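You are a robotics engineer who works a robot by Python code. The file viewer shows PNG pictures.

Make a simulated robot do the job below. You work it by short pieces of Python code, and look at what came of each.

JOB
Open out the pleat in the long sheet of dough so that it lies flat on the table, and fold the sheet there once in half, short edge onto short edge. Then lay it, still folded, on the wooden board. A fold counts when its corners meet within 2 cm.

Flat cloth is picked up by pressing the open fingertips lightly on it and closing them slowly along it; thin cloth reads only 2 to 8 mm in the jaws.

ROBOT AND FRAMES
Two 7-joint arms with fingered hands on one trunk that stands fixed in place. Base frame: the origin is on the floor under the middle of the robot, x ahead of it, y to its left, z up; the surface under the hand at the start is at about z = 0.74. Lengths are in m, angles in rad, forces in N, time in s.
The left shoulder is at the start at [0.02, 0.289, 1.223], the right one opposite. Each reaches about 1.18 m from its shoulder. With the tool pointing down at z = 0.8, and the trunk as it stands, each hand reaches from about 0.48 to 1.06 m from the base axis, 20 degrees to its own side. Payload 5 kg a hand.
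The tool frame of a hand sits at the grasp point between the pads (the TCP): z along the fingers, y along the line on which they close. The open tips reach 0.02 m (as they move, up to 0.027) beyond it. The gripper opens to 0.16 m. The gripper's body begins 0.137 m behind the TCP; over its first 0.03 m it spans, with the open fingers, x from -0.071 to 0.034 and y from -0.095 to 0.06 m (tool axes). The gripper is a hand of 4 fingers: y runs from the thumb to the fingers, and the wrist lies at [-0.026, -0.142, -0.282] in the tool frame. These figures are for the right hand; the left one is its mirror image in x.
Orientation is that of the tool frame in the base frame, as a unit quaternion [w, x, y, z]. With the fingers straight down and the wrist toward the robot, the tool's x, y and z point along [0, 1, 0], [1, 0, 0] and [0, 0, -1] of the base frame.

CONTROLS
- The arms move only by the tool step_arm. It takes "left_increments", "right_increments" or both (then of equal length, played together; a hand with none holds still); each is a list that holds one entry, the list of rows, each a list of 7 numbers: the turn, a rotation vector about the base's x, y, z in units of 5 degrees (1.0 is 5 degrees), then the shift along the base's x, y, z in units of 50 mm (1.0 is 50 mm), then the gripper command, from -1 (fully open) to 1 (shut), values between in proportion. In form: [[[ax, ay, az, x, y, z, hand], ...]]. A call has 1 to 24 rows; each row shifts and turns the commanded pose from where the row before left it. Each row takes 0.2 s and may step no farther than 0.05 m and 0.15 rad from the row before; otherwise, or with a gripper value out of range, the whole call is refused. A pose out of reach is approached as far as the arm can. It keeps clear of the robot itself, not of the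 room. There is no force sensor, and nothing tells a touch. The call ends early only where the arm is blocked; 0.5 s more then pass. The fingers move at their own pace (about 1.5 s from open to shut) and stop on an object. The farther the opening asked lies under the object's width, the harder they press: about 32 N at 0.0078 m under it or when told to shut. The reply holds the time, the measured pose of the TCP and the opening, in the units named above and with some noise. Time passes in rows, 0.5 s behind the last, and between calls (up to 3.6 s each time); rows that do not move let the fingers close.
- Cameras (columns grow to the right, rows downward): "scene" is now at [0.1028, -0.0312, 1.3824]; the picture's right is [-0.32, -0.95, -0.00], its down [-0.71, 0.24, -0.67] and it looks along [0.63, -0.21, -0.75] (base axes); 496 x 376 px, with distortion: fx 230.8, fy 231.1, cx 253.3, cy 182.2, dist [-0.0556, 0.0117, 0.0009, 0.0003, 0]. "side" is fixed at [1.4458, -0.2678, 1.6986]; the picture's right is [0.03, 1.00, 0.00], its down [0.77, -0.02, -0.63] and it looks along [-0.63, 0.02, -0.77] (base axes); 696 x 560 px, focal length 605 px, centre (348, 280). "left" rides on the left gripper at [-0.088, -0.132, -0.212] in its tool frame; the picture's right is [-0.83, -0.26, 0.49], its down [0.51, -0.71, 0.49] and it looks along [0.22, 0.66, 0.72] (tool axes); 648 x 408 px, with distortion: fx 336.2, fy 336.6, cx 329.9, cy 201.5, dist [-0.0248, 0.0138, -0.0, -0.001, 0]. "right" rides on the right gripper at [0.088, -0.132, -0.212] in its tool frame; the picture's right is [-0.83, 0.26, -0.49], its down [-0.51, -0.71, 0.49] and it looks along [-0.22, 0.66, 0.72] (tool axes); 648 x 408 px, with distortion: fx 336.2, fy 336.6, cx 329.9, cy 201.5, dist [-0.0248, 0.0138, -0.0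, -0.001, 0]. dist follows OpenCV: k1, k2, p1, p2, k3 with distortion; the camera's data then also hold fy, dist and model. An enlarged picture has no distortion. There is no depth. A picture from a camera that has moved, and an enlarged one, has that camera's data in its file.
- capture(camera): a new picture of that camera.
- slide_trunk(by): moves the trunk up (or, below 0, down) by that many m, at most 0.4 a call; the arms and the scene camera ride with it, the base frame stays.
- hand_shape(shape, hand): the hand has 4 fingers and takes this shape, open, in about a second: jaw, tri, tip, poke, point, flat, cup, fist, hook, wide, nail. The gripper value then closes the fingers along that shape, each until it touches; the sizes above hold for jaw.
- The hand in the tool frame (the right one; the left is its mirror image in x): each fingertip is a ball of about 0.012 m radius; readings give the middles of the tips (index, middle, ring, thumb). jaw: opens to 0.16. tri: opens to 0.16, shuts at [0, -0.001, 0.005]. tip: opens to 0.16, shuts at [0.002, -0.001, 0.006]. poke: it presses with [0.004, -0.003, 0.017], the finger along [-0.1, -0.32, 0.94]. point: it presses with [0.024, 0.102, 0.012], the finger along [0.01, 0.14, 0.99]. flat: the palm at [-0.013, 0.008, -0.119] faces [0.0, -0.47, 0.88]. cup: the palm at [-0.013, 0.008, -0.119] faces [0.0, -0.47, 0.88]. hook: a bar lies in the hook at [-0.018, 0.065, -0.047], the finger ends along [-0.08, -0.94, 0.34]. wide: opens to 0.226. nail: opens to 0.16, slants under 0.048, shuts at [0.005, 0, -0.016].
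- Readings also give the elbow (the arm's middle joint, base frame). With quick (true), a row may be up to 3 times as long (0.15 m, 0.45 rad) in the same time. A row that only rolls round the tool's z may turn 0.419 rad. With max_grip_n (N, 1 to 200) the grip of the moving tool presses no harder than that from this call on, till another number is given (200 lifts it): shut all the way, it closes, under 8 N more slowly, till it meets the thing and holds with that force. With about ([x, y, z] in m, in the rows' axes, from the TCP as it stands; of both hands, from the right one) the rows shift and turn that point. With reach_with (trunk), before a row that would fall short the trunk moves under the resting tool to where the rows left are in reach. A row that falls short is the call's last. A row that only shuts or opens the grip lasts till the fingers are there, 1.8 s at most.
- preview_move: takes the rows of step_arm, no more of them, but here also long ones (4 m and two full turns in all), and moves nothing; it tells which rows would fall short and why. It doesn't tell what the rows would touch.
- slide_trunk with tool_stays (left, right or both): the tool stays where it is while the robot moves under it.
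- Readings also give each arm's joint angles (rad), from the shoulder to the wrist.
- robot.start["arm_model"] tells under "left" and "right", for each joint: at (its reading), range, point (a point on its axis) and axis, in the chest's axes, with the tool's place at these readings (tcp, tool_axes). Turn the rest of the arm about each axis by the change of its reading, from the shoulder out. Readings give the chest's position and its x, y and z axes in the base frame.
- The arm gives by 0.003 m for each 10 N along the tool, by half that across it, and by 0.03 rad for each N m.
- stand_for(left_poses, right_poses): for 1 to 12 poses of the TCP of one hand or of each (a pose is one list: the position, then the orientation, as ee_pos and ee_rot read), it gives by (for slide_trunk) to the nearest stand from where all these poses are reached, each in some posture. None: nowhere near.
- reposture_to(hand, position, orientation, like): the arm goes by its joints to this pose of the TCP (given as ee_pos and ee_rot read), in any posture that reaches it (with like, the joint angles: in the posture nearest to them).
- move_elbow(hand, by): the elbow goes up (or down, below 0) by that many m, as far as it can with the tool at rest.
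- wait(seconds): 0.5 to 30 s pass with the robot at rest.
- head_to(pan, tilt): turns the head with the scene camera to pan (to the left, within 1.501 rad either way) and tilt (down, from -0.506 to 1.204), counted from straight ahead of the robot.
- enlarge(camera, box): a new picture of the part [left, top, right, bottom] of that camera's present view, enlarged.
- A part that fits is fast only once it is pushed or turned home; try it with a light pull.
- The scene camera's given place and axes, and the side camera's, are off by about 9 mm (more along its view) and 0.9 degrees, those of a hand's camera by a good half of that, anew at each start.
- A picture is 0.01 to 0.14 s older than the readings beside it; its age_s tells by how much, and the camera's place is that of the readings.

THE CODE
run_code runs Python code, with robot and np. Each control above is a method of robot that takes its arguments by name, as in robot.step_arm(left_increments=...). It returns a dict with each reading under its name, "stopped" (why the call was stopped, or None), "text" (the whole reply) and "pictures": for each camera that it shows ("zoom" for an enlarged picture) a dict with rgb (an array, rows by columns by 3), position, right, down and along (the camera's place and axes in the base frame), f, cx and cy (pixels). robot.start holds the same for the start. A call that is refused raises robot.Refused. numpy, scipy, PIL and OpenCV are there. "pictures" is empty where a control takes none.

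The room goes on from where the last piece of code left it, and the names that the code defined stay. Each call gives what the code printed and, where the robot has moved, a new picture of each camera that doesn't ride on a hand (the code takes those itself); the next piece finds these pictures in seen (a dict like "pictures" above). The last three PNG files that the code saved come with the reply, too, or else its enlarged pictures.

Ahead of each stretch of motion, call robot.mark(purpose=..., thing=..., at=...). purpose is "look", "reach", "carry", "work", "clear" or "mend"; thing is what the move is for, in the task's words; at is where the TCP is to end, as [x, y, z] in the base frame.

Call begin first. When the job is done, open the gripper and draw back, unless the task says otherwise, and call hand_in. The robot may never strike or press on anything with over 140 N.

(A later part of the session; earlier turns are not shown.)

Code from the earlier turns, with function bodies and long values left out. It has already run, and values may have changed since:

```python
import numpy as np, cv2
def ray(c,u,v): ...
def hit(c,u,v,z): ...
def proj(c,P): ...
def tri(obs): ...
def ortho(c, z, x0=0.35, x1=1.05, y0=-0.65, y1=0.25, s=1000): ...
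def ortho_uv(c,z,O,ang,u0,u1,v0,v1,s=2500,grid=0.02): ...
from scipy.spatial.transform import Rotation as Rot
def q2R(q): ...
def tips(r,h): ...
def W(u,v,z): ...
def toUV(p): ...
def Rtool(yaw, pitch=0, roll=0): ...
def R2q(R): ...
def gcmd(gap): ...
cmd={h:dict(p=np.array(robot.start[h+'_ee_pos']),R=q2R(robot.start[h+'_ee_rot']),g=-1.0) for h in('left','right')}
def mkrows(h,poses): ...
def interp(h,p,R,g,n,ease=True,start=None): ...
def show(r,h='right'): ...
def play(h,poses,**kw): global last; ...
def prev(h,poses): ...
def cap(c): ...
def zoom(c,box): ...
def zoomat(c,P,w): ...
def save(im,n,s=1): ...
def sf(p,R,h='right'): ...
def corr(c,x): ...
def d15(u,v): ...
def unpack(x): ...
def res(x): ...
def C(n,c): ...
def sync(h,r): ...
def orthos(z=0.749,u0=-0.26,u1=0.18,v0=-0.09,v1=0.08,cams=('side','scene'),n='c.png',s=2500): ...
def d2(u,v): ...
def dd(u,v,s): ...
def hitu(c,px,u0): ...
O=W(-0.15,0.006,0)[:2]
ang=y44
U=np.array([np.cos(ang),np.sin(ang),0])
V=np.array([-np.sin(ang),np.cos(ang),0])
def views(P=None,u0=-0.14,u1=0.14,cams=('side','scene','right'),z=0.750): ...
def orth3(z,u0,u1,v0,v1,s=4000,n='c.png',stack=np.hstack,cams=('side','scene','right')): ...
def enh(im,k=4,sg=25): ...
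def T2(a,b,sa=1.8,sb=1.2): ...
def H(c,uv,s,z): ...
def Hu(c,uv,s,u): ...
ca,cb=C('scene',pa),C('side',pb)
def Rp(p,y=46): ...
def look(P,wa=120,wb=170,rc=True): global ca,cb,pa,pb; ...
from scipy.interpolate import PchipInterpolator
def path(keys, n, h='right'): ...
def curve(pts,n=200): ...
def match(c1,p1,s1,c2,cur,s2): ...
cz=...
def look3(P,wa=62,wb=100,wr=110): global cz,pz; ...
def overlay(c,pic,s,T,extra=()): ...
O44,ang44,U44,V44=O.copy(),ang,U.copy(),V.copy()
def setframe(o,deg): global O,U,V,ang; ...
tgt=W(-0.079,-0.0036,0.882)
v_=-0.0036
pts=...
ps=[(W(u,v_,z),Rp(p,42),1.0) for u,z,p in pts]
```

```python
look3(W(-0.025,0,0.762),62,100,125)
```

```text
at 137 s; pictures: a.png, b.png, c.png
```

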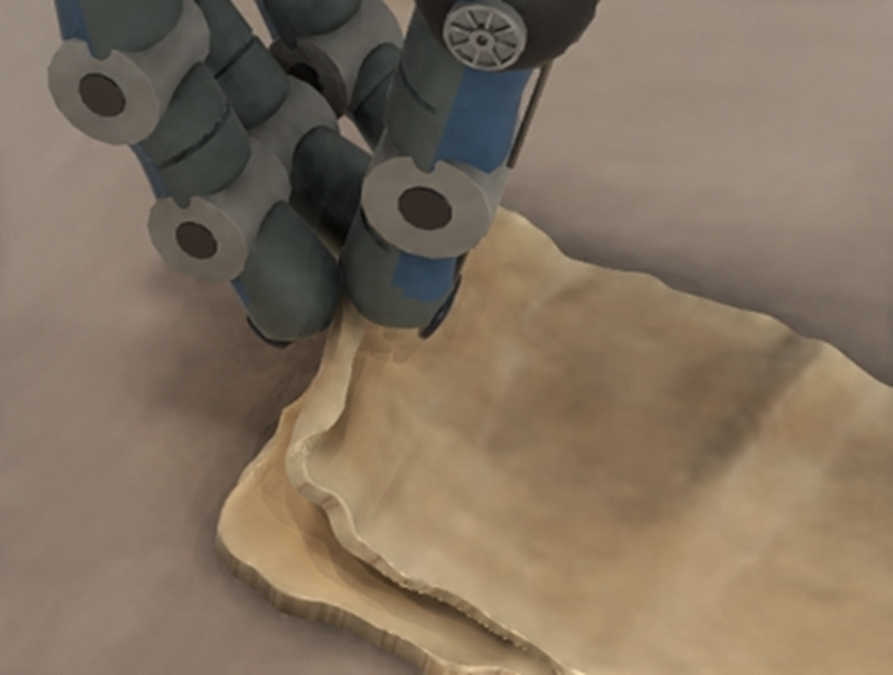

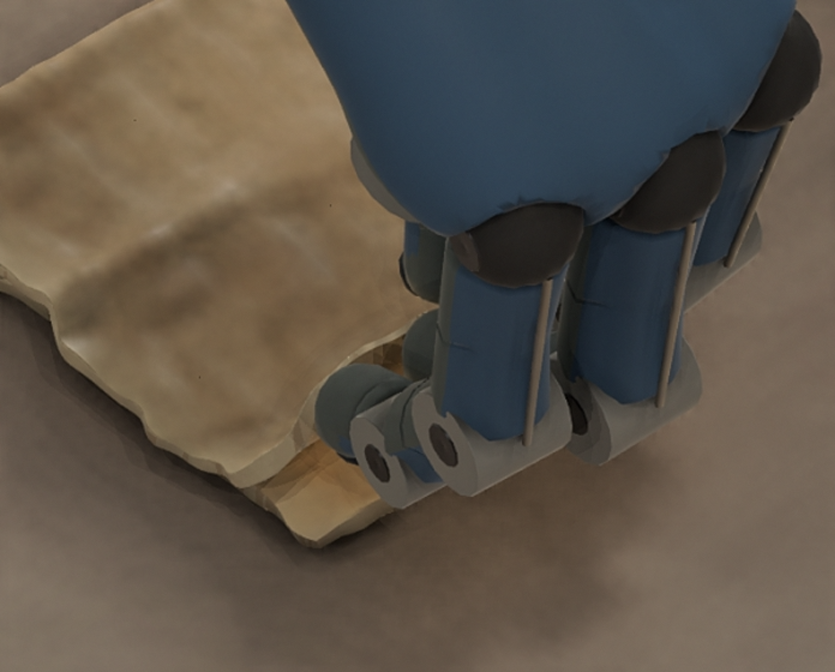

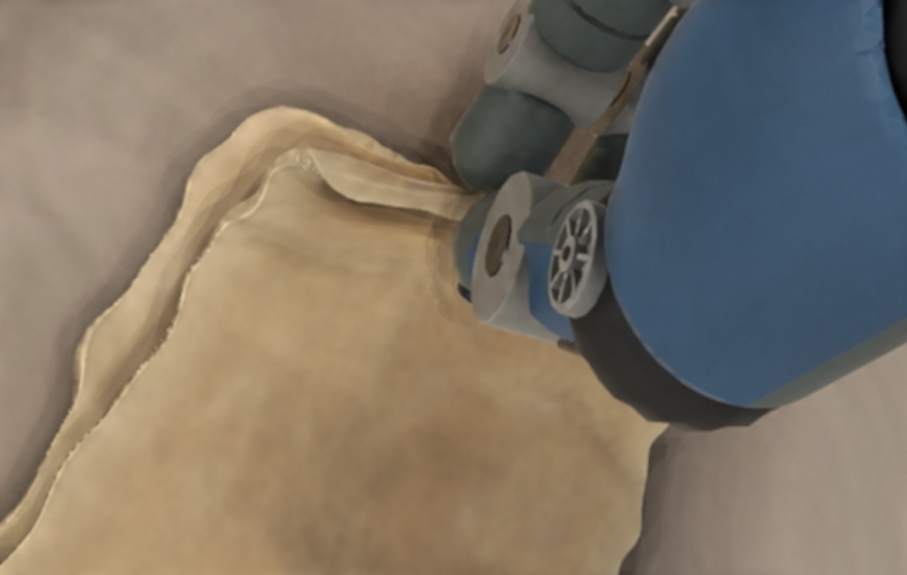

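```python
def TT(*obs):
    p,e=tri([(c,*dd(*q,s)) for c,q,s in obs]);return np.round(toUV(p),4),e
print('upper near',TT((ca,(298,462),1.8),(cz,(296,158),1.4)))
print('upper near edge bump',TT((ca,(345,535),1.8),(cz,(225,218),1.4)))
print('upper far',TT((ca,(503,208),1.8),(cb,(228,472),1.2)),TT((cb,(228,472),1.2),(cz,(668,424),1.4)))
print('far edge notch',TT((ca,(655,276),1.8),(cb,(145,432),1.2)))
print('lower near',TT((ca,(222,528),1.8),(cz,(275,108),1.4)),H(ca,(222,528),1.8,0.748),H(cz,(275,108),1.4,0.748))
print('lower far',H(cb,(315,540),1.2,0.748))
for z in (0.755,0.76,0.765,0.77): print(z,H(cz,(296,158),1.4,z),H(ca,(298,462),1.8,z),H(cb,(228,472),1.2,z),H(ca,(503,208),1.8,z))
```

```text
upper near (array([-0.0203,  0.0483,  0.7734]), [0.0001, 0.0001])
upper near edge bump (array([-0.0366,  0.0546,  0.7639]), [0.0005, 0.0005])
upper far (array([-0.0193, -0.0703,  0.7633]), [0.005, 0.005]) (array([-0.0275, -0.0694,  0.7577]), [0.0003, 0.0003])
far edge notch (array([-0.0546, -0.0737,  0.7526]), [0.0002, 0.0002])
lower near (array([-0.0055,  0.0554,  0.7518]), [0.0, 0.0]) [-0.0037  0.0519  0.748 ] [-0.0042  0.0549  0.748 ]
lower far [-0.0036 -0.0632  0.748 ]
0.755 [-0.0146  0.0455  0.755 ] [-0.0116  0.0306  0.755 ] [-0.0296 -0.0682  0.755 ] [-0.0119 -0.0758  0.755 ]
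0.76 [-0.0161  0.0463  0.76  ] [-0.014   0.0354  0.76  ] [-0.0263 -0.0707  0.76  ] [-0.0143 -0.0699  0.76  ]
0.765 [-0.0177  0.047   0.765 ] [-0.0164  0.0402  0.765 ] [-0.023  -0.0732  0.765 ] [-0.0167 -0.0641  0.765 ]
0.77 [-0.0192  0.0478  0.77  ] [-0.0188  0.045   0.77  ] [-0.0197 -0.0757  0.77  ] [-0.0191 -0.0583  0.77  ]
at 137 s; pictures: none, as the robot has not moved
```

```python
pts=[(-0.015,-0.002,0.799,-0.2),(-0.027,0.000,0.818,-0.17),(-0.043,0.002,0.843,-0.14),(-0.058,0.0045,0.866,-0.12),(-0.068,0.006,0.880,-0.1),(-0.068,0.0065,0.880,-0.1)]
ps=[(W(u,v,z),Rp(p,43),1.0) for u,v,z,p in pts]
robot.mark(purpose='work',thing='fold the dough sheet in half',at=list(ps[-1][0]))
r=play('right',ps)
orthos(z=0.750,u0=-0.20,u1=0.04,v0=-0.085,v1=0.085,s=3500,cams=('side','scene','right'))
```

```text
t 138.0 stopped None pos uvz [-0.0668  0.0092  0.8792] err [-0.0009  0.0028 -0.0008] rot err [ 0.0004 -0.0086  0.0034] gap 0.0053
 tips tool [[0.0098, 0.0144, 0.006], [-0.0205, 0.0107, 0.0043], [-0.049, 0.0095, -0.0003], [0.0008, -0.0094, 0.0026]]
 tips uvz [[-0.0534, 0.0194, 0.8718], [-0.0559, -0.011, 0.874], [-0.0557, -0.0395, 0.8789], [-0.0764, 0.0097, 0.8775]]
at 138 s; pictures: scene, side, c.png
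```

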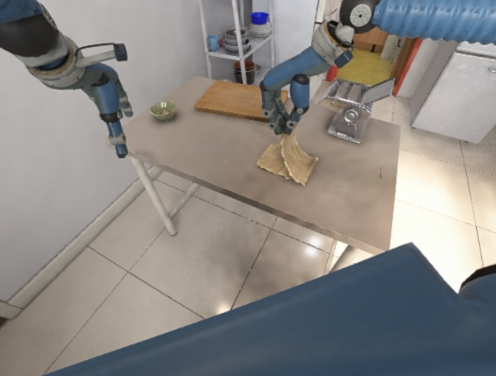

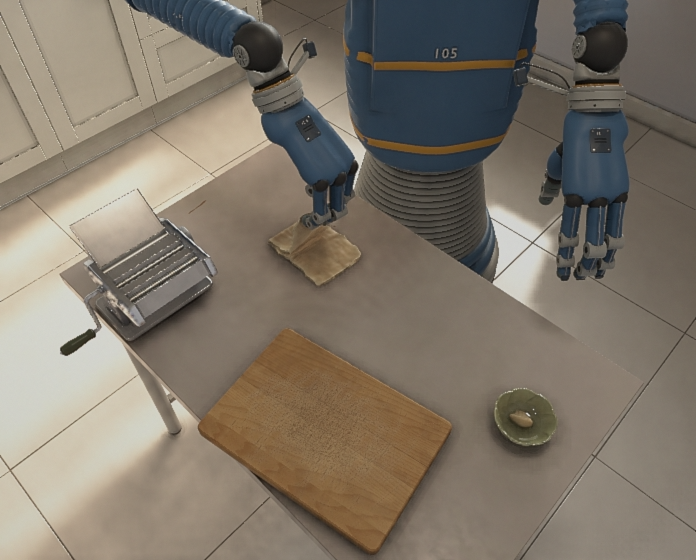

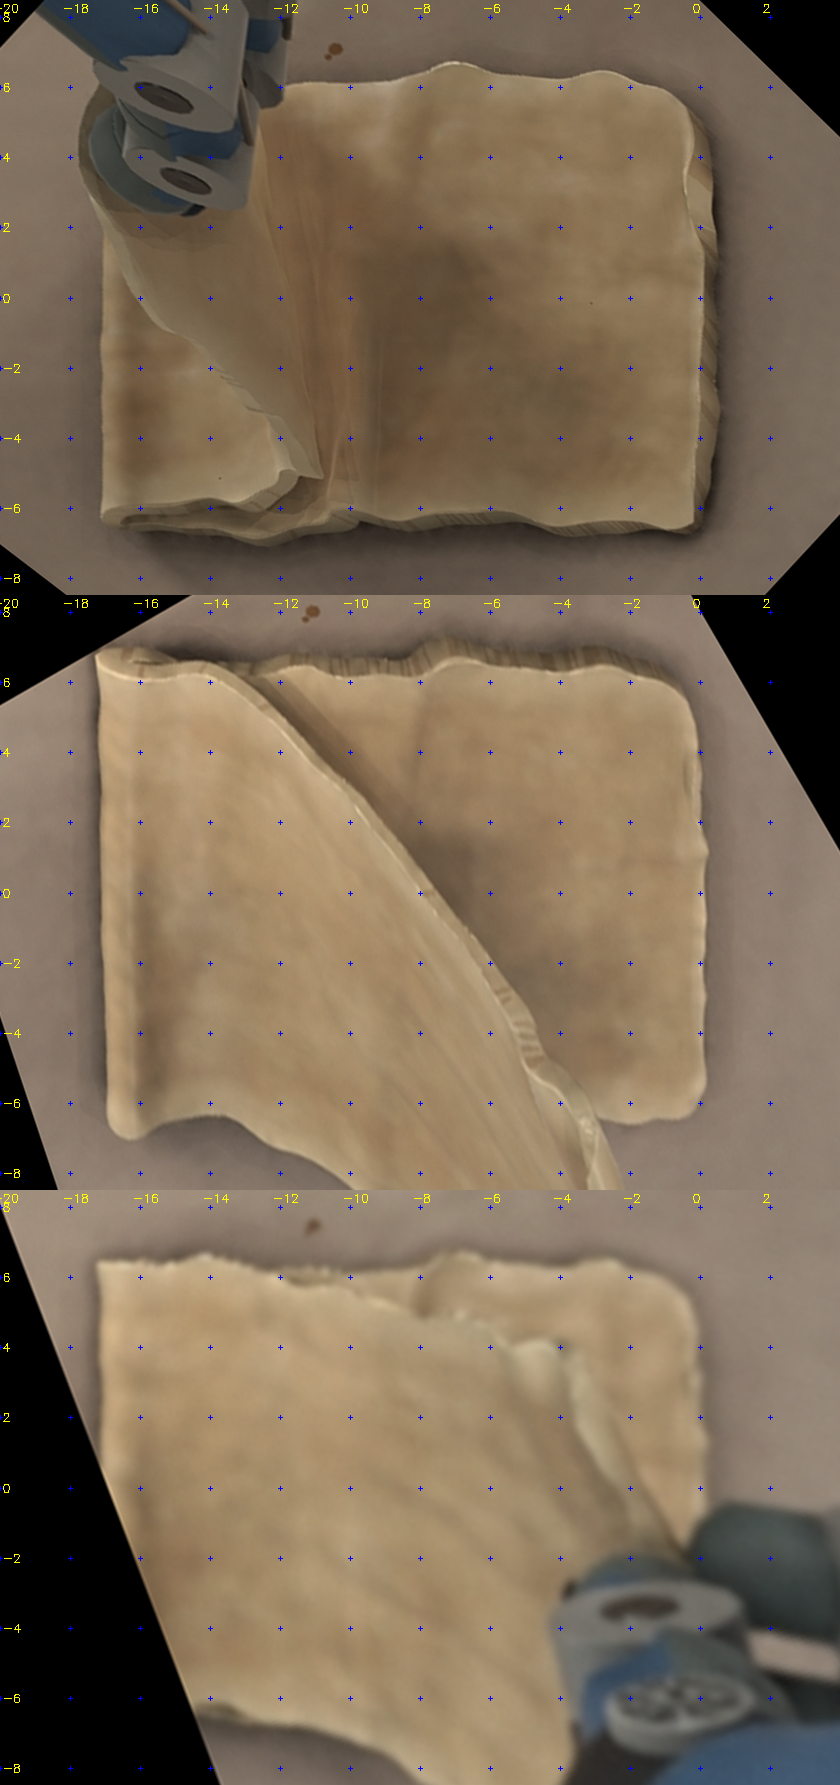

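```python
pts=[(-0.061,0.006,0.872,-0.1),(-0.051,0.0055,0.860,-0.12),(-0.040,0.005,0.845,-0.14),(-0.029,0.0045,0.829,-0.16),(-0.019,0.004,0.813,-0.18),(-0.0115,0.0035,0.799,-0.2),(-0.006,0.0033,0.787,-0.2),(-0.003,0.0033,0.778,-0.2)]
ps=[(W(u,v,z),Rp(p,43),1.0) for u,v,z,p in pts]
robot.mark(purpose='work',thing='fold the dough sheet in half',at=list(ps[-1][0]))
r=play('right',ps)
look(W(-0.025,0,0.762),62,100,rc=False)
orthos(z=0.751,u0=-0.20,u1=0.04,v0=-0.085,v1=0.085,s=3500,cams=('side','scene','right'))
```

```text
t 140.2 stopped None pos uvz [-0.0036  0.0068  0.7766] err [-0.0027  0.0022 -0.0014] rot err [-0.0007  0.0054  0.0033] gap 0.0053
 tips tool [[0.0098, 0.0144, 0.006], [-0.0205, 0.0107, 0.0043], [-0.05, 0.011, 0.0003], [0.0008, -0.0094, 0.0026]]
 tips uvz [[0.0089, 0.017, 0.7678], [0.0067, -0.0134, 0.7702], [0.0088, -0.0429, 0.7739], [-0.0134, 0.0072, 0.776]]
at 140 s; pictures: scene, side, a.png, b.png, c.png
```

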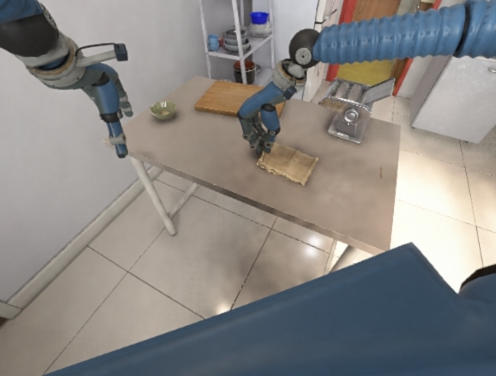

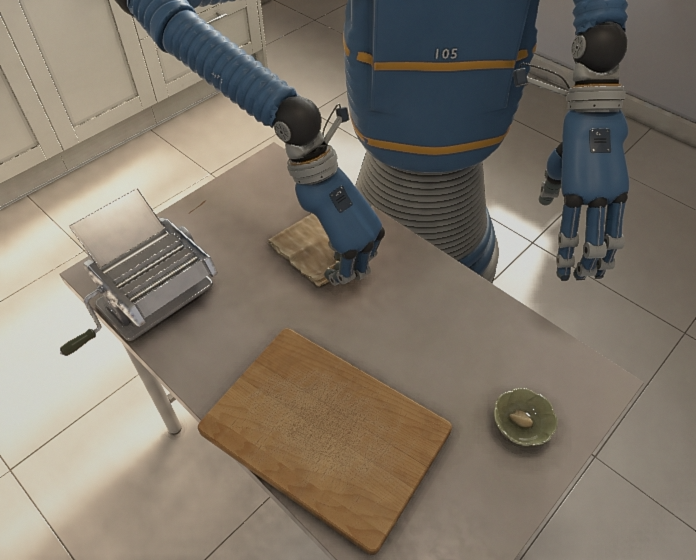

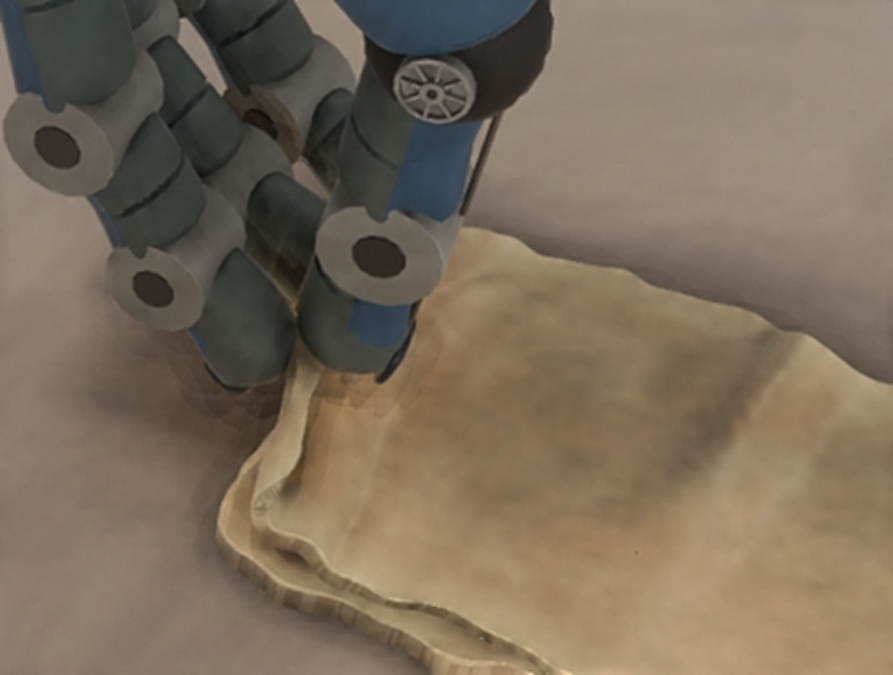

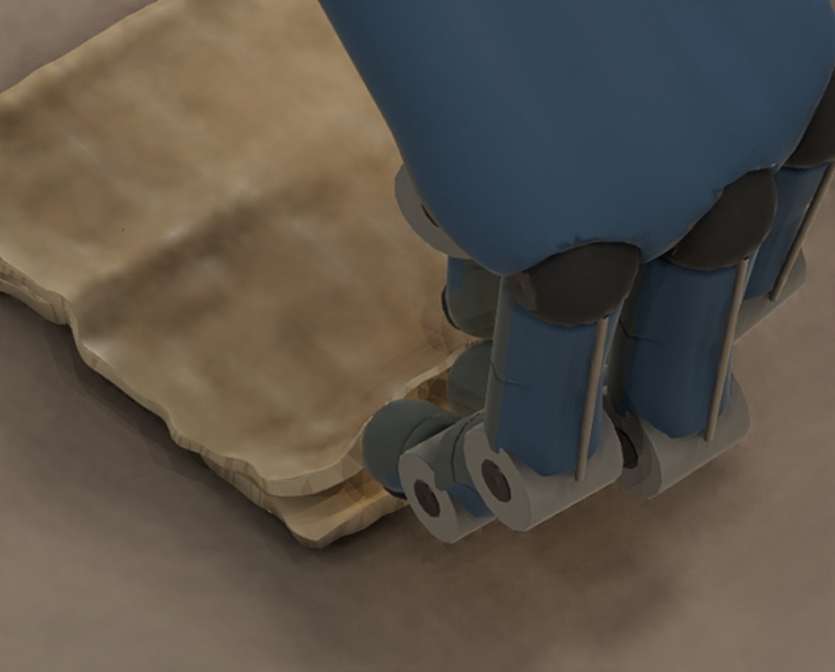

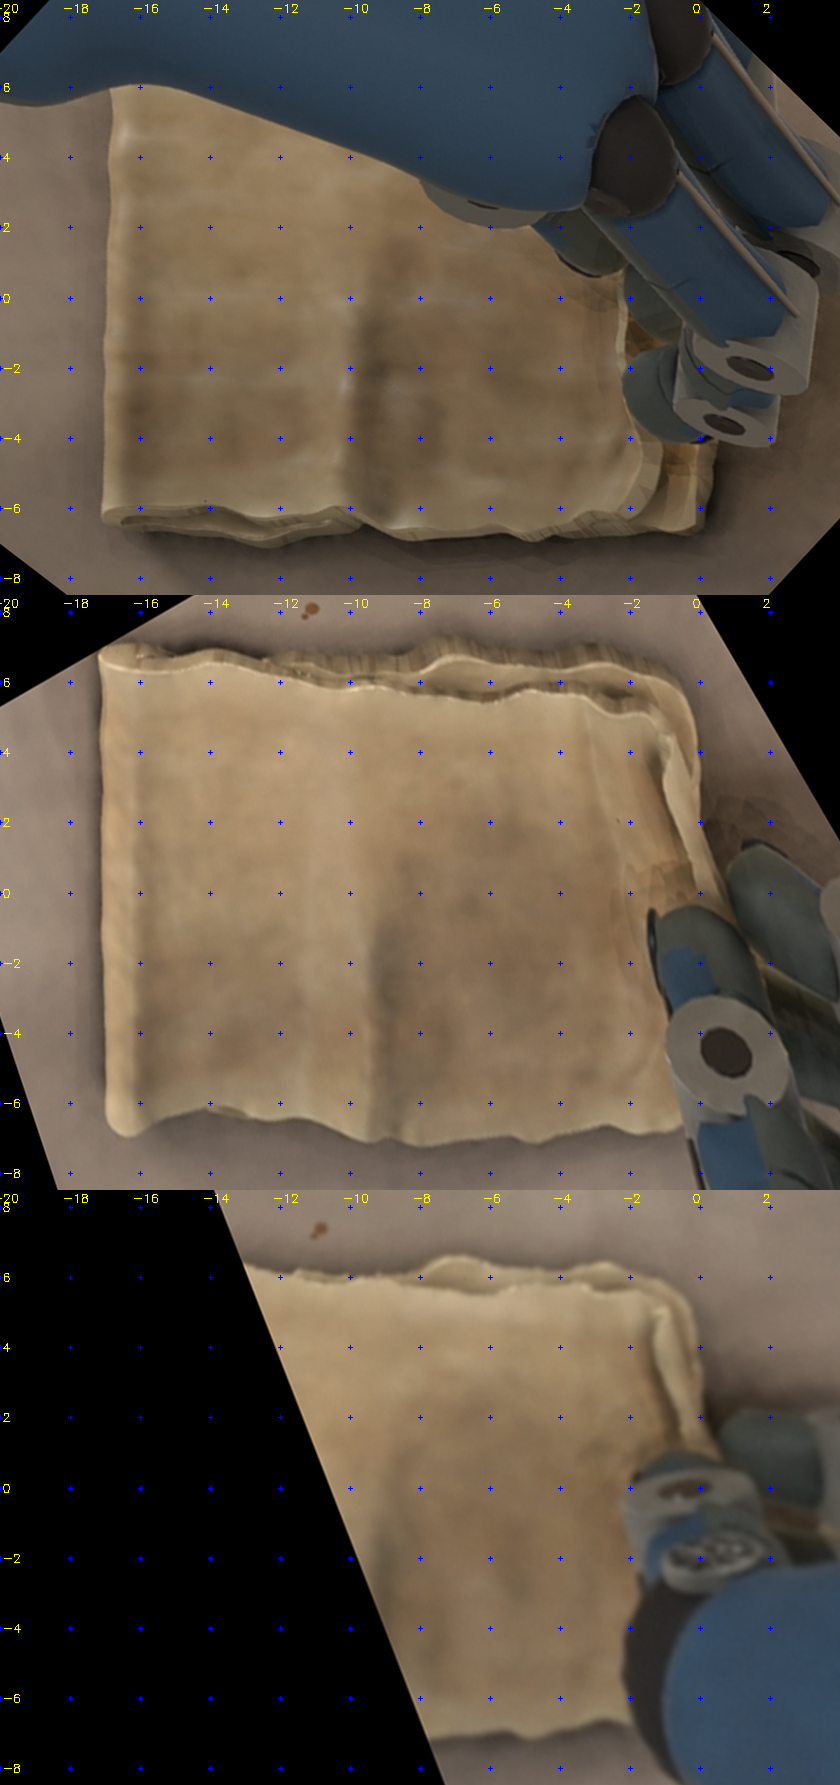

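```python
Rr=Rp(-0.12,43)
ps=[(W(-0.0008,0.0033,0.773),Rp(-0.16,43),1.0),(W(0.001,0.0033,0.769),Rr,1.0),(W(0.001,0.0033,0.7685),Rr,gcmd(0.014)),(W(0.001,0.0033,0.769),Rr,gcmd(0.026)),(W(0.001,0.0033,0.772),Rr,gcmd(0.036)),(W(0.000,0.0033,0.782),Rp(-0.08,43),gcmd(0.04)),(W(-0.004,0.0033,0.795),Rp(-0.03,43),gcmd(0.04))]
robot.mark(purpose='clear',thing='round end of the dough sheet',at=list(ps[-1][0]))
r=play('right',ps)
look3(W(-0.01,0,0.758),62,100,125)
```

```text
t 142.7 stopped None pos uvz [-0.0023  0.0052  0.7944] err [ 0.      0.0026 -0.0006] rot err [-0.0046 -0.0044  0.0041] gap 0.0413
 tips tool [[0.0114, 0.033, 0.0061], [-0.0203, 0.0332, 0.0048], [-0.0493, 0.0331, 0.0001], [0.0003, -0.0321, 0.0049]]
 tips uvz [[0.0301, 0.0177, 0.7872], [0.0314, -0.014, 0.7887], [0.0324, -0.0429, 0.7936], [-0.0345, 0.0044, 0.7905]]
at 143 s; pictures: scene, side, a.png, b.png, c.png
```

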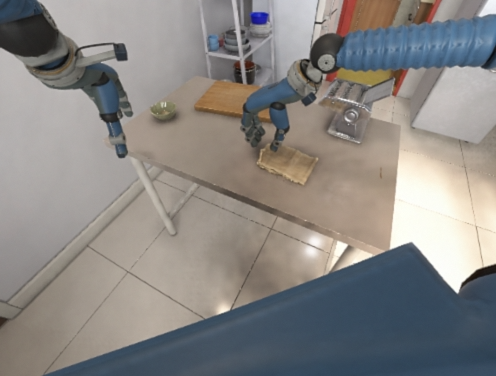

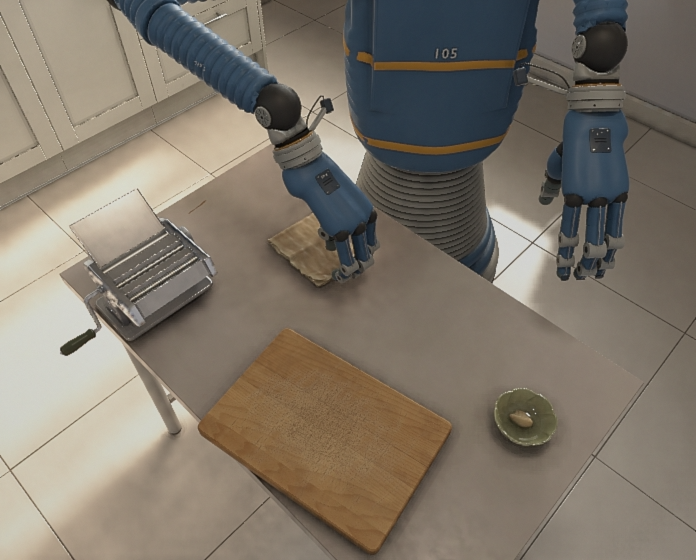

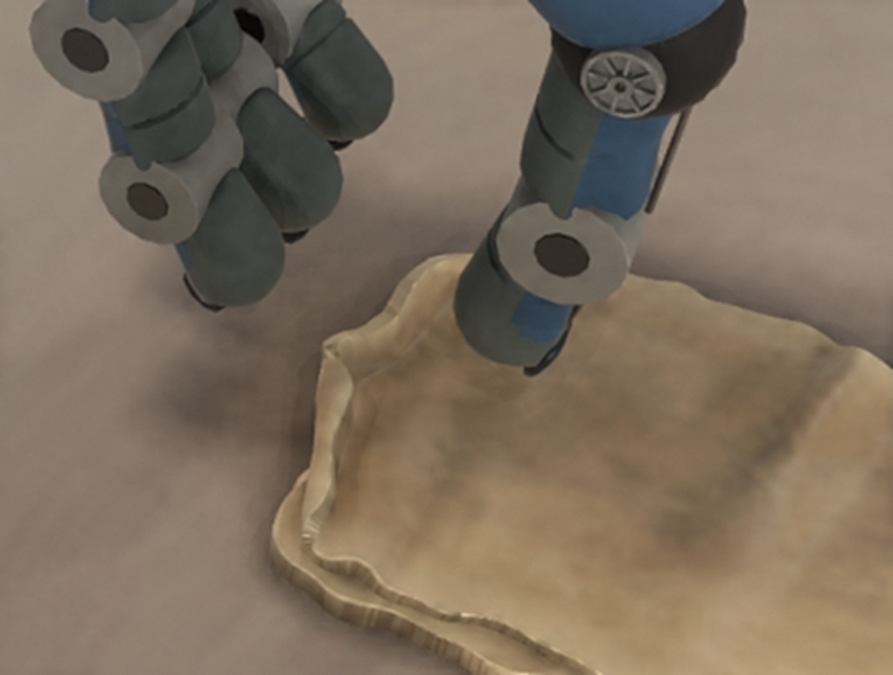

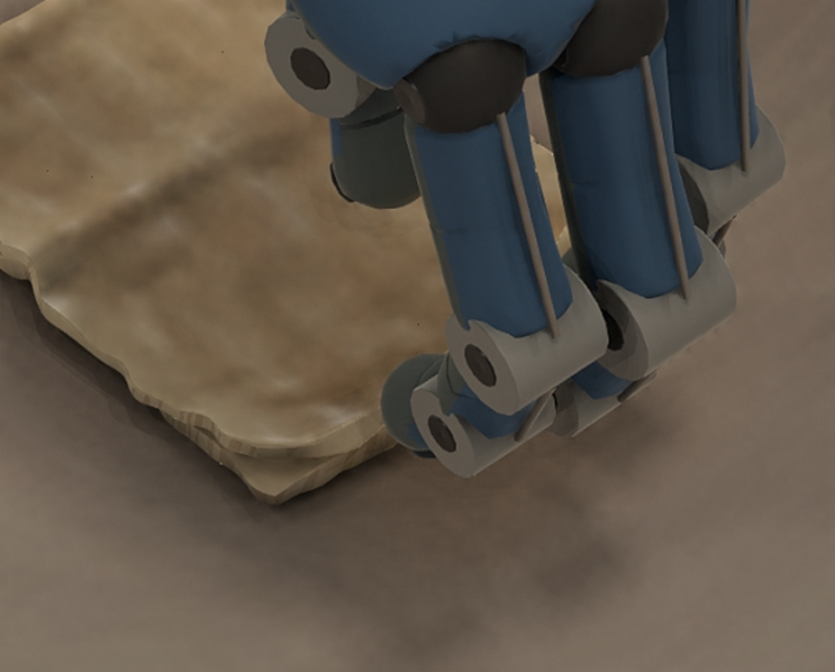

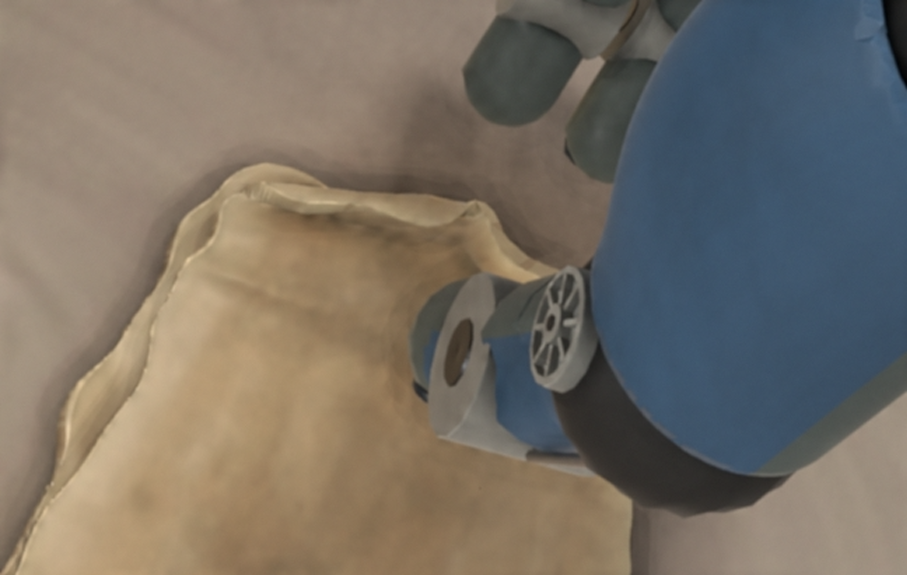

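```python
orth3(0.751,-0.05,0.03,-0.08,0.08,s=6000)
print('lip peak',TT((ca,(330,345),1.8),(cz,(477,205),1.4)))
print('lip near end',TT((ca,(310,538),1.8),(cz,(256,193),1.4)))
print('lip edge',TT((ca,(353,392),1.8),(cz,(430,224),1.4)),TT((ca,(334,490),1.8),(cz,(305,212),1.4)))
```

```text
lip peak (array([0.0114, 0.0011, 0.7602]), [0.0002, 0.0002])
lip near end (array([-0.0109,  0.0509,  0.7499]), [0.0001, 0.0001])
lip edge (array([0.0008, 0.01  , 0.7576]), [0.0004, 0.0004]) (array([-0.0108,  0.0391,  0.7548]), [0.0004, 0.0004])
at 143 s; pictures: c.png
```

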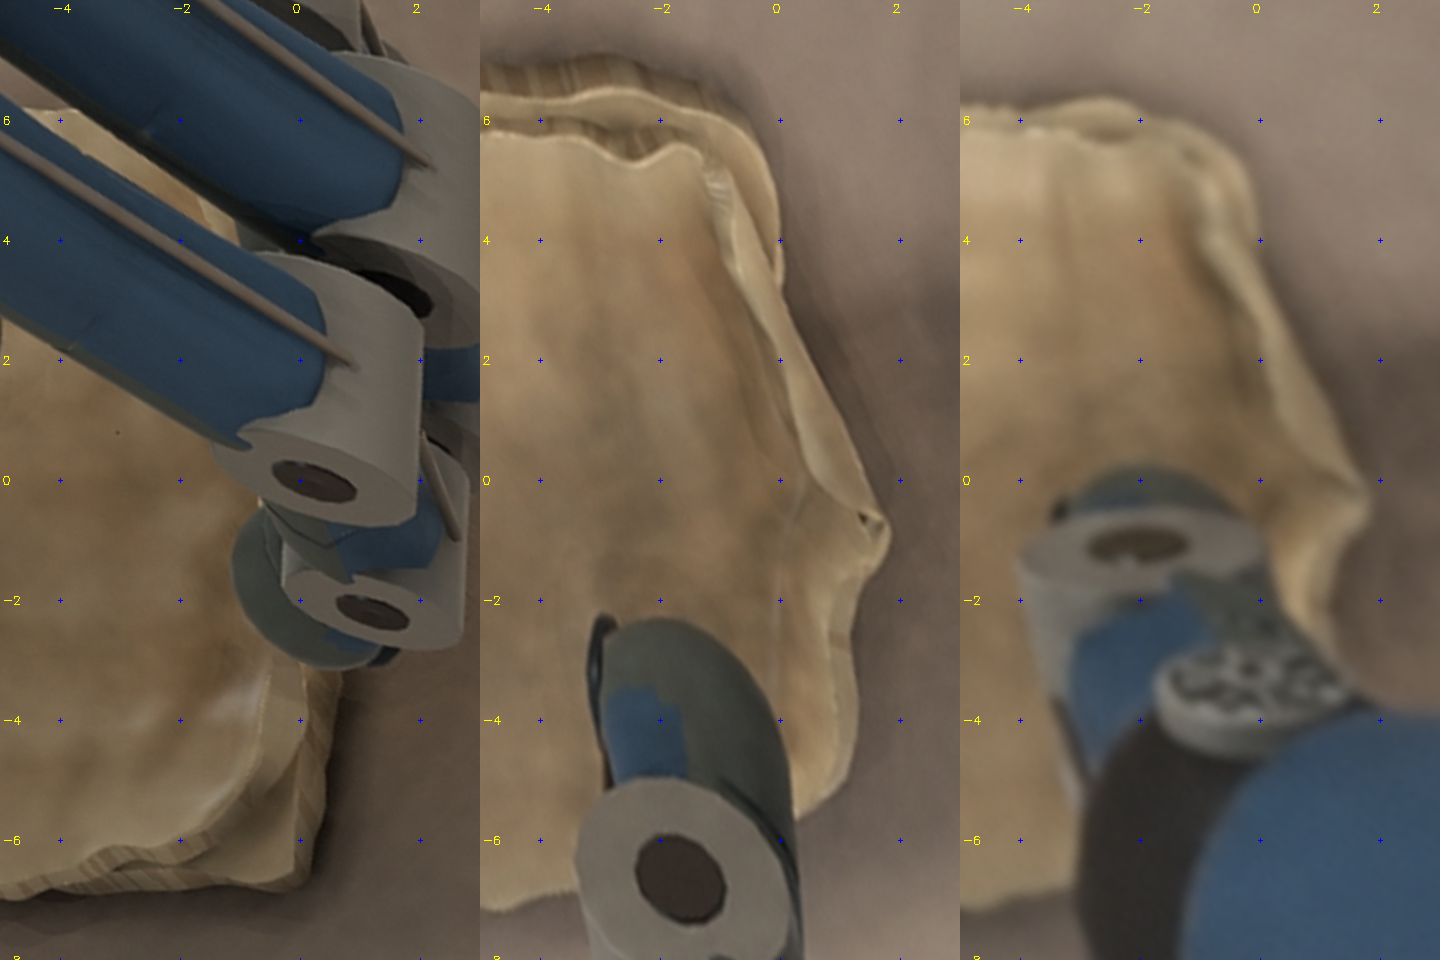

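```python
g4=gcmd(0.046)
keys=[(-0.004,0.0033,0.795,43,-0.03,gcmd(0.04)),(-0.04,0.002,0.806,43,0.0,g4),(-0.11,-0.001,0.804,42,0.06,g4),(-0.148,-0.002,0.786,42,0.09,g4)]
ps=path(keys,8)
robot.mark(purpose='reach',thing='folded dough sheet',at=list(ps[-1][0]))
r=play('right',ps)
look(W(-0.02,0,0.755),62,100,rc=False)
orth3(0.751,-0.05,0.03,-0.08,0.08,s=6000,cams=('side','scene'))
```

```text
t 144.9 stopped None pos uvz [-0.1469  0.0009  0.7841] err [-0.0011  0.0029 -0.0019] rot err [-0.0008 -0.0012  0.0008] gap 0.0459
 tips tool [[0.0105, 0.0358, 0.0056], [-0.0196, 0.0343, 0.0062], [-0.0487, 0.0366, 0.0005], [0.0, -0.0355, 0.0041]]
 tips uvz [[-0.1109, 0.0119, 0.7817], [-0.112, -0.0183, 0.781], [-0.1098, -0.0473, 0.787], [-0.1819, 0.0004, 0.7768]]
at 145 s; pictures: scene, side, a.png, b.png, c.png
```

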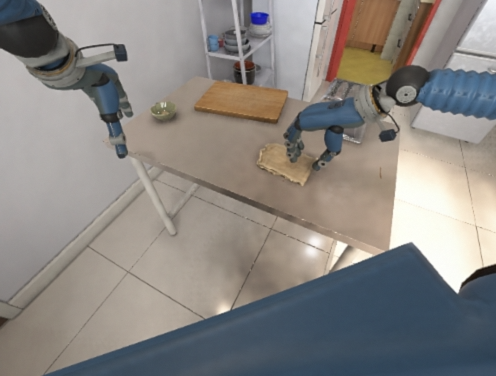

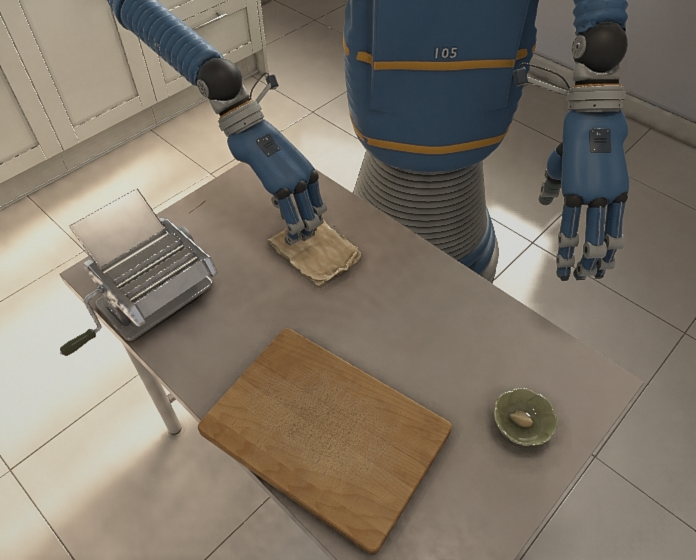

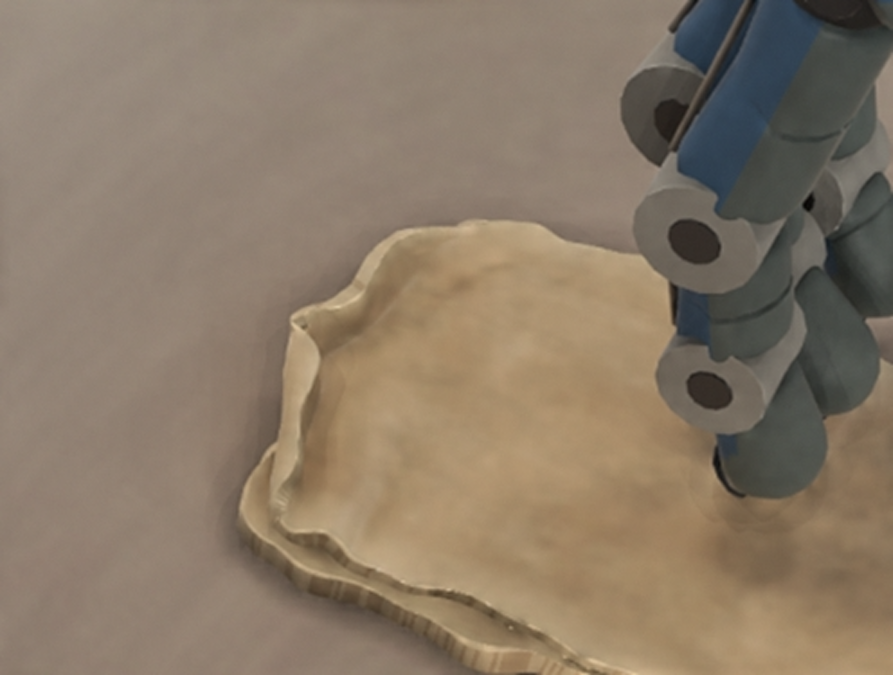

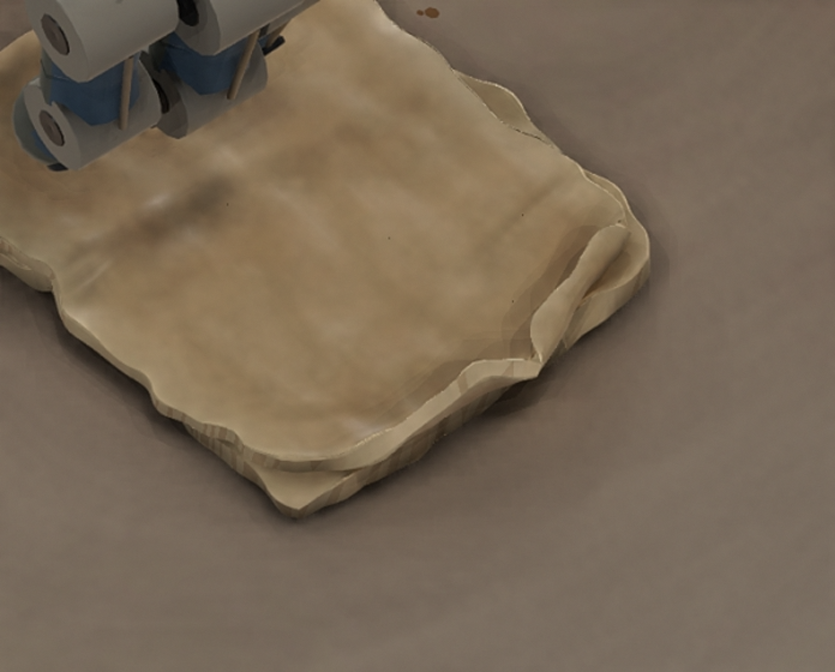

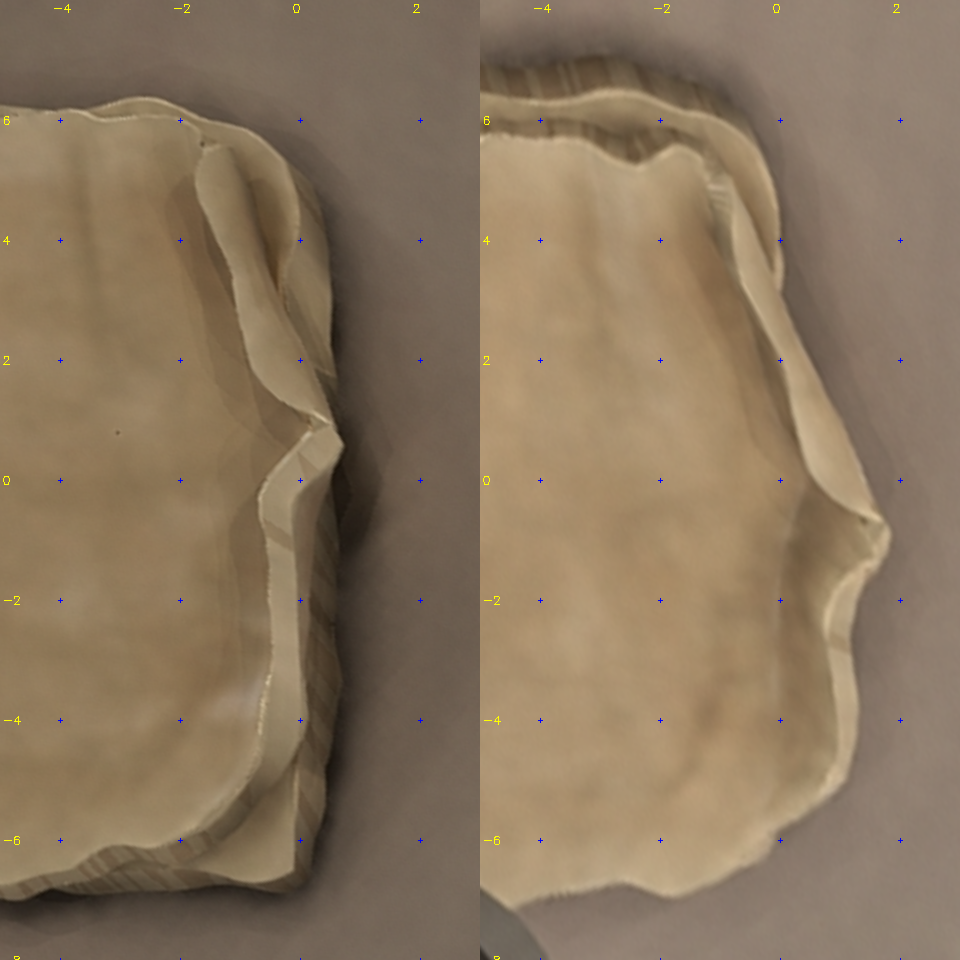

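```python
sA=zoomat('side',W(-0.008,-0.055,0.752),42);sB=zoomat('side',W(-0.008,0.048,0.752),42)
cA=zoomat('scene',W(-0.008,-0.055,0.752),26);cB=zoomat('scene',W(-0.008,0.048,0.752),26)
def enh(p):
    im=p['rgb'].astype(np.float32);m=im.mean();return np.clip((im-m)*1.8+130,0,255).astype(np.uint8)
save(np.hstack([enh(sA),enh(sB)]),'a.png');save(np.hstack([enh(cA),enh(cB)]),'b.png',1.4)
CsA,CsB,CcA,CcB=C('side',sA),C('side',sB),C('scene',cA),C('scene',cB)
```

```text
at 145 s; pictures: a.png, b.png
```

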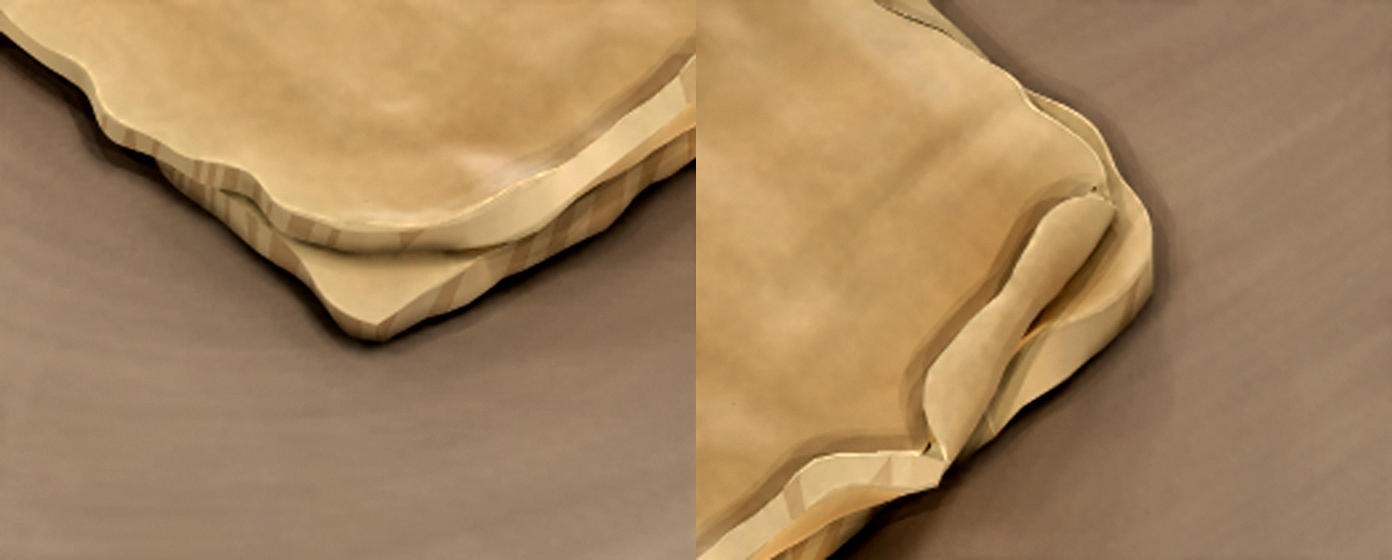

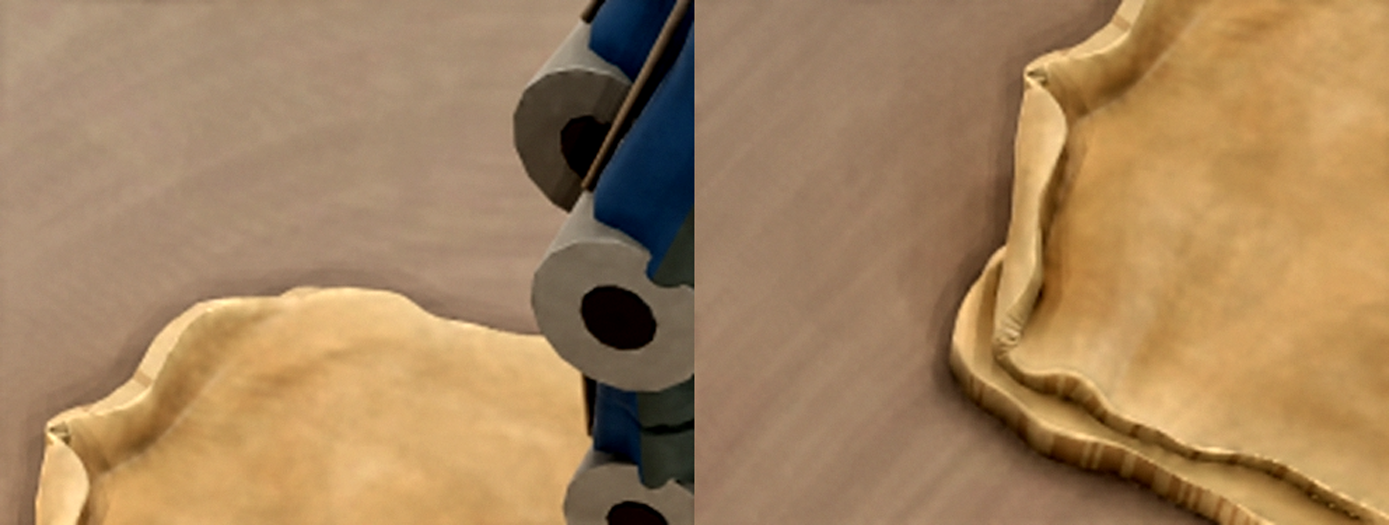

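```python
lowfar=toUV(hit(CsA,376,329,0.7462));print('low far',np.round(lowfar,4))
scf=[(400,300),(360,292),(300,297),(260,302),(215,306),(190,320),(165,350),(143,380),(110,405),(70,420)]
for q in [(300,228),(350,240),(410,240),(460,231),(500,214),(550,188),(610,145)]:
    p,e,_=match(CsA,q,1,CcA,scf,1.4);print(q,p,e,'d3 %.4f d2 %.4f'%(np.linalg.norm(p-lowfar),np.linalg.norm((p-lowfar)[:2])),np.round(toUV(hit(CsA,*q,0.752)),4))
ln=[toUV(hit(CcB,*dd(x-695,y,1.4),0.7465)) for x,y in [(953,355),(965,385),(1000,410)]];print('low near',np.round(ln,4))
scn=[(x-695,y) for x,y in [(1010,345),(1025,315),(1040,285),(1045,240),(1050,200),(1064,140),(1055,100)]]
for q in [(1095-696,197),(1065-696,202),(1040-696,228),(1015-696,272),(985-696,312),(950-696,348),(925-696,390)]:
    p,e,_=match(CsB,q,1,CcB,scn,1.4);print(q,p,e,[round(float(np.linalg.norm(p-l)),4) for l in ln])
```

```text
low far [-0.0034 -0.0633  0.7462]
(300, 228) [-0.0172 -0.0636  0.7543] 0.0 d3 0.0160 d2 0.0138 [-0.0187 -0.0625  0.752 ]
(350, 240) [-0.0113 -0.0604  0.7546] 0.0 d3 0.0119 d2 0.0084 [-0.0129 -0.0591  0.752 ]
(410, 240) [-0.0058 -0.0551  0.7551] 0.0001 d3 0.0123 d2 0.0086 [-0.0077 -0.0535  0.752 ]
(460, 231) [-0.0019 -0.05    0.7562] 0.0 d3 0.0167 d2 0.0134 [-0.0045 -0.0479  0.752 ]
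(500, 214) [ 0.0006 -0.0454  0.758 ] 0.0 d3 0.0218 d2 0.0183 [-0.0031 -0.0423  0.752 ]
(550, 188) [ 0.0033 -0.0393  0.7605] 0.0 d3 0.0287 d2 0.0249 [-0.002  -0.0348  0.752 ]
(610, 145) [ 0.0042 -0.0298  0.762 ] 0.0 d3 0.0378 d2 0.0344 [-0.0021 -0.0244  0.752 ]
low near [[-0.0031  0.0543  0.7465]
 [-0.0082  0.0594  0.7465]
 [-0.0158  0.0615  0.7465]]
(399, 197) [-0.0133  0.0534  0.7536] 0.0 [0.0124, 0.0106, 0.0111]
(369, 202) [-0.0134  0.048   0.7565] 0.0 [0.0157, 0.016, 0.017]
(344, 228) [-0.0124  0.0426  0.7564] 0.0 [0.0179, 0.0199, 0.0216]
(319, 272) [-0.0089  0.0348  0.7565] 0.0 [0.0227, 0.0265, 0.0293]
(289, 312) [-0.0052  0.026   0.7586] 0.0 [0.0309, 0.0356, 0.039]
(254, 348) [-0.0027  0.0174  0.7603] 0.0 [0.0394, 0.0445, 0.048]
(229, 390) [-0.0002  0.0113  0.7587] 0.0004 [0.0448, 0.0502, 0.054]
at 145 s; pictures: none, as the robot has not moved
```

```python
g2=gcmd(0.02);IDX=np.array([0.0103,0.021,0.0053]);BIAS=np.array([0.001,0.003,-0.0013])
def ip(u,v,z,R,g=g2,tip=IDX):
    return (W(*(np.array([u,v,z])-BIAS))-R@tip,R,g)
Rs=Rtool(np.radians(43),-0.16,0.06)
def spline(keys,n):
    P=np.array([k[0] for k in keys]);d=np.r_[0,np.cumsum(np.linalg.norm(np.diff(P,axis=0),axis=1)+1e-4)];d/=d[-1]
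    rv=np.array([Rot.from_matrix(k[1]@keys[0][1].T).as_rotvec() for k in keys]);G=np.array([k[2] for k in keys])
    f=PchipInterpolator(d,np.c_[P,rv,G],axis=0);out=[]
    for i in range(1,n+1):
        t=i/n;k=f(0.5*t+0.5*(0.5-0.5*np.cos(np.pi*t)))
        out.append((k[:3],Rot.from_rotvec(k[3:6]).as_matrix()@keys[0][1],float(np.clip(k[6],-1,1))))
    return out
cur=lambda h='right':(cmd[h]['p'].copy(),cmd[h]['R'].copy(),cmd[h]['g'])
ps=spline([cur(),ip(-0.07,0.012,0.786,Rtool(np.radians(42.5),-0.05,0.03),gcmd(0.028)),ip(-0.035,0.013,0.774,Rs),ip(-0.022,0.013,0.7635,Rs)],6)
ps+=[ip(u,0.013,z,Rs) for u,z in [(-0.016,0.763),(-0.010,0.7638),(-0.004,0.7655),(0.003,0.764),(0.009,0.7605),(0.012,0.758),(0.012,0.7572),(0.012,0.7572),(0.012,0.764),(0.008,0.778)]]
ps+=[ip(-0.008,0.022,0.786,Rs),ip(-0.028,0.029,0.780,Rs)]
robot.mark(purpose='work',thing='short edge of the folded dough sheet',at=list(ps[-5][0]))
r=play('right',ps)
look3(W(-0.005,0.005,0.756),52,90,110)
```

```text
t 149.0 stopped None pos uvz [-0.0487  0.0174  0.7873] err [-0.0017  0.0019 -0.002 ] rot err [ 0.0036 -0.0041  0.0036] gap 0.021
 tips tool [[0.0115, 0.0234, 0.0056], [-0.0194, 0.0215, 0.0062], [-0.0493, 0.0224, 0.0015], [-0.0005, -0.0241, 0.0047]]
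 tips uvz [[-0.0268, 0.0299, 0.7789], [-0.028, -0.0009, 0.7767], [-0.0256, -0.031, 0.7795], [-0.0732, 0.0163, 0.7863]]
at 149 s; pictures: scene, side, a.png, b.png, c.png
```

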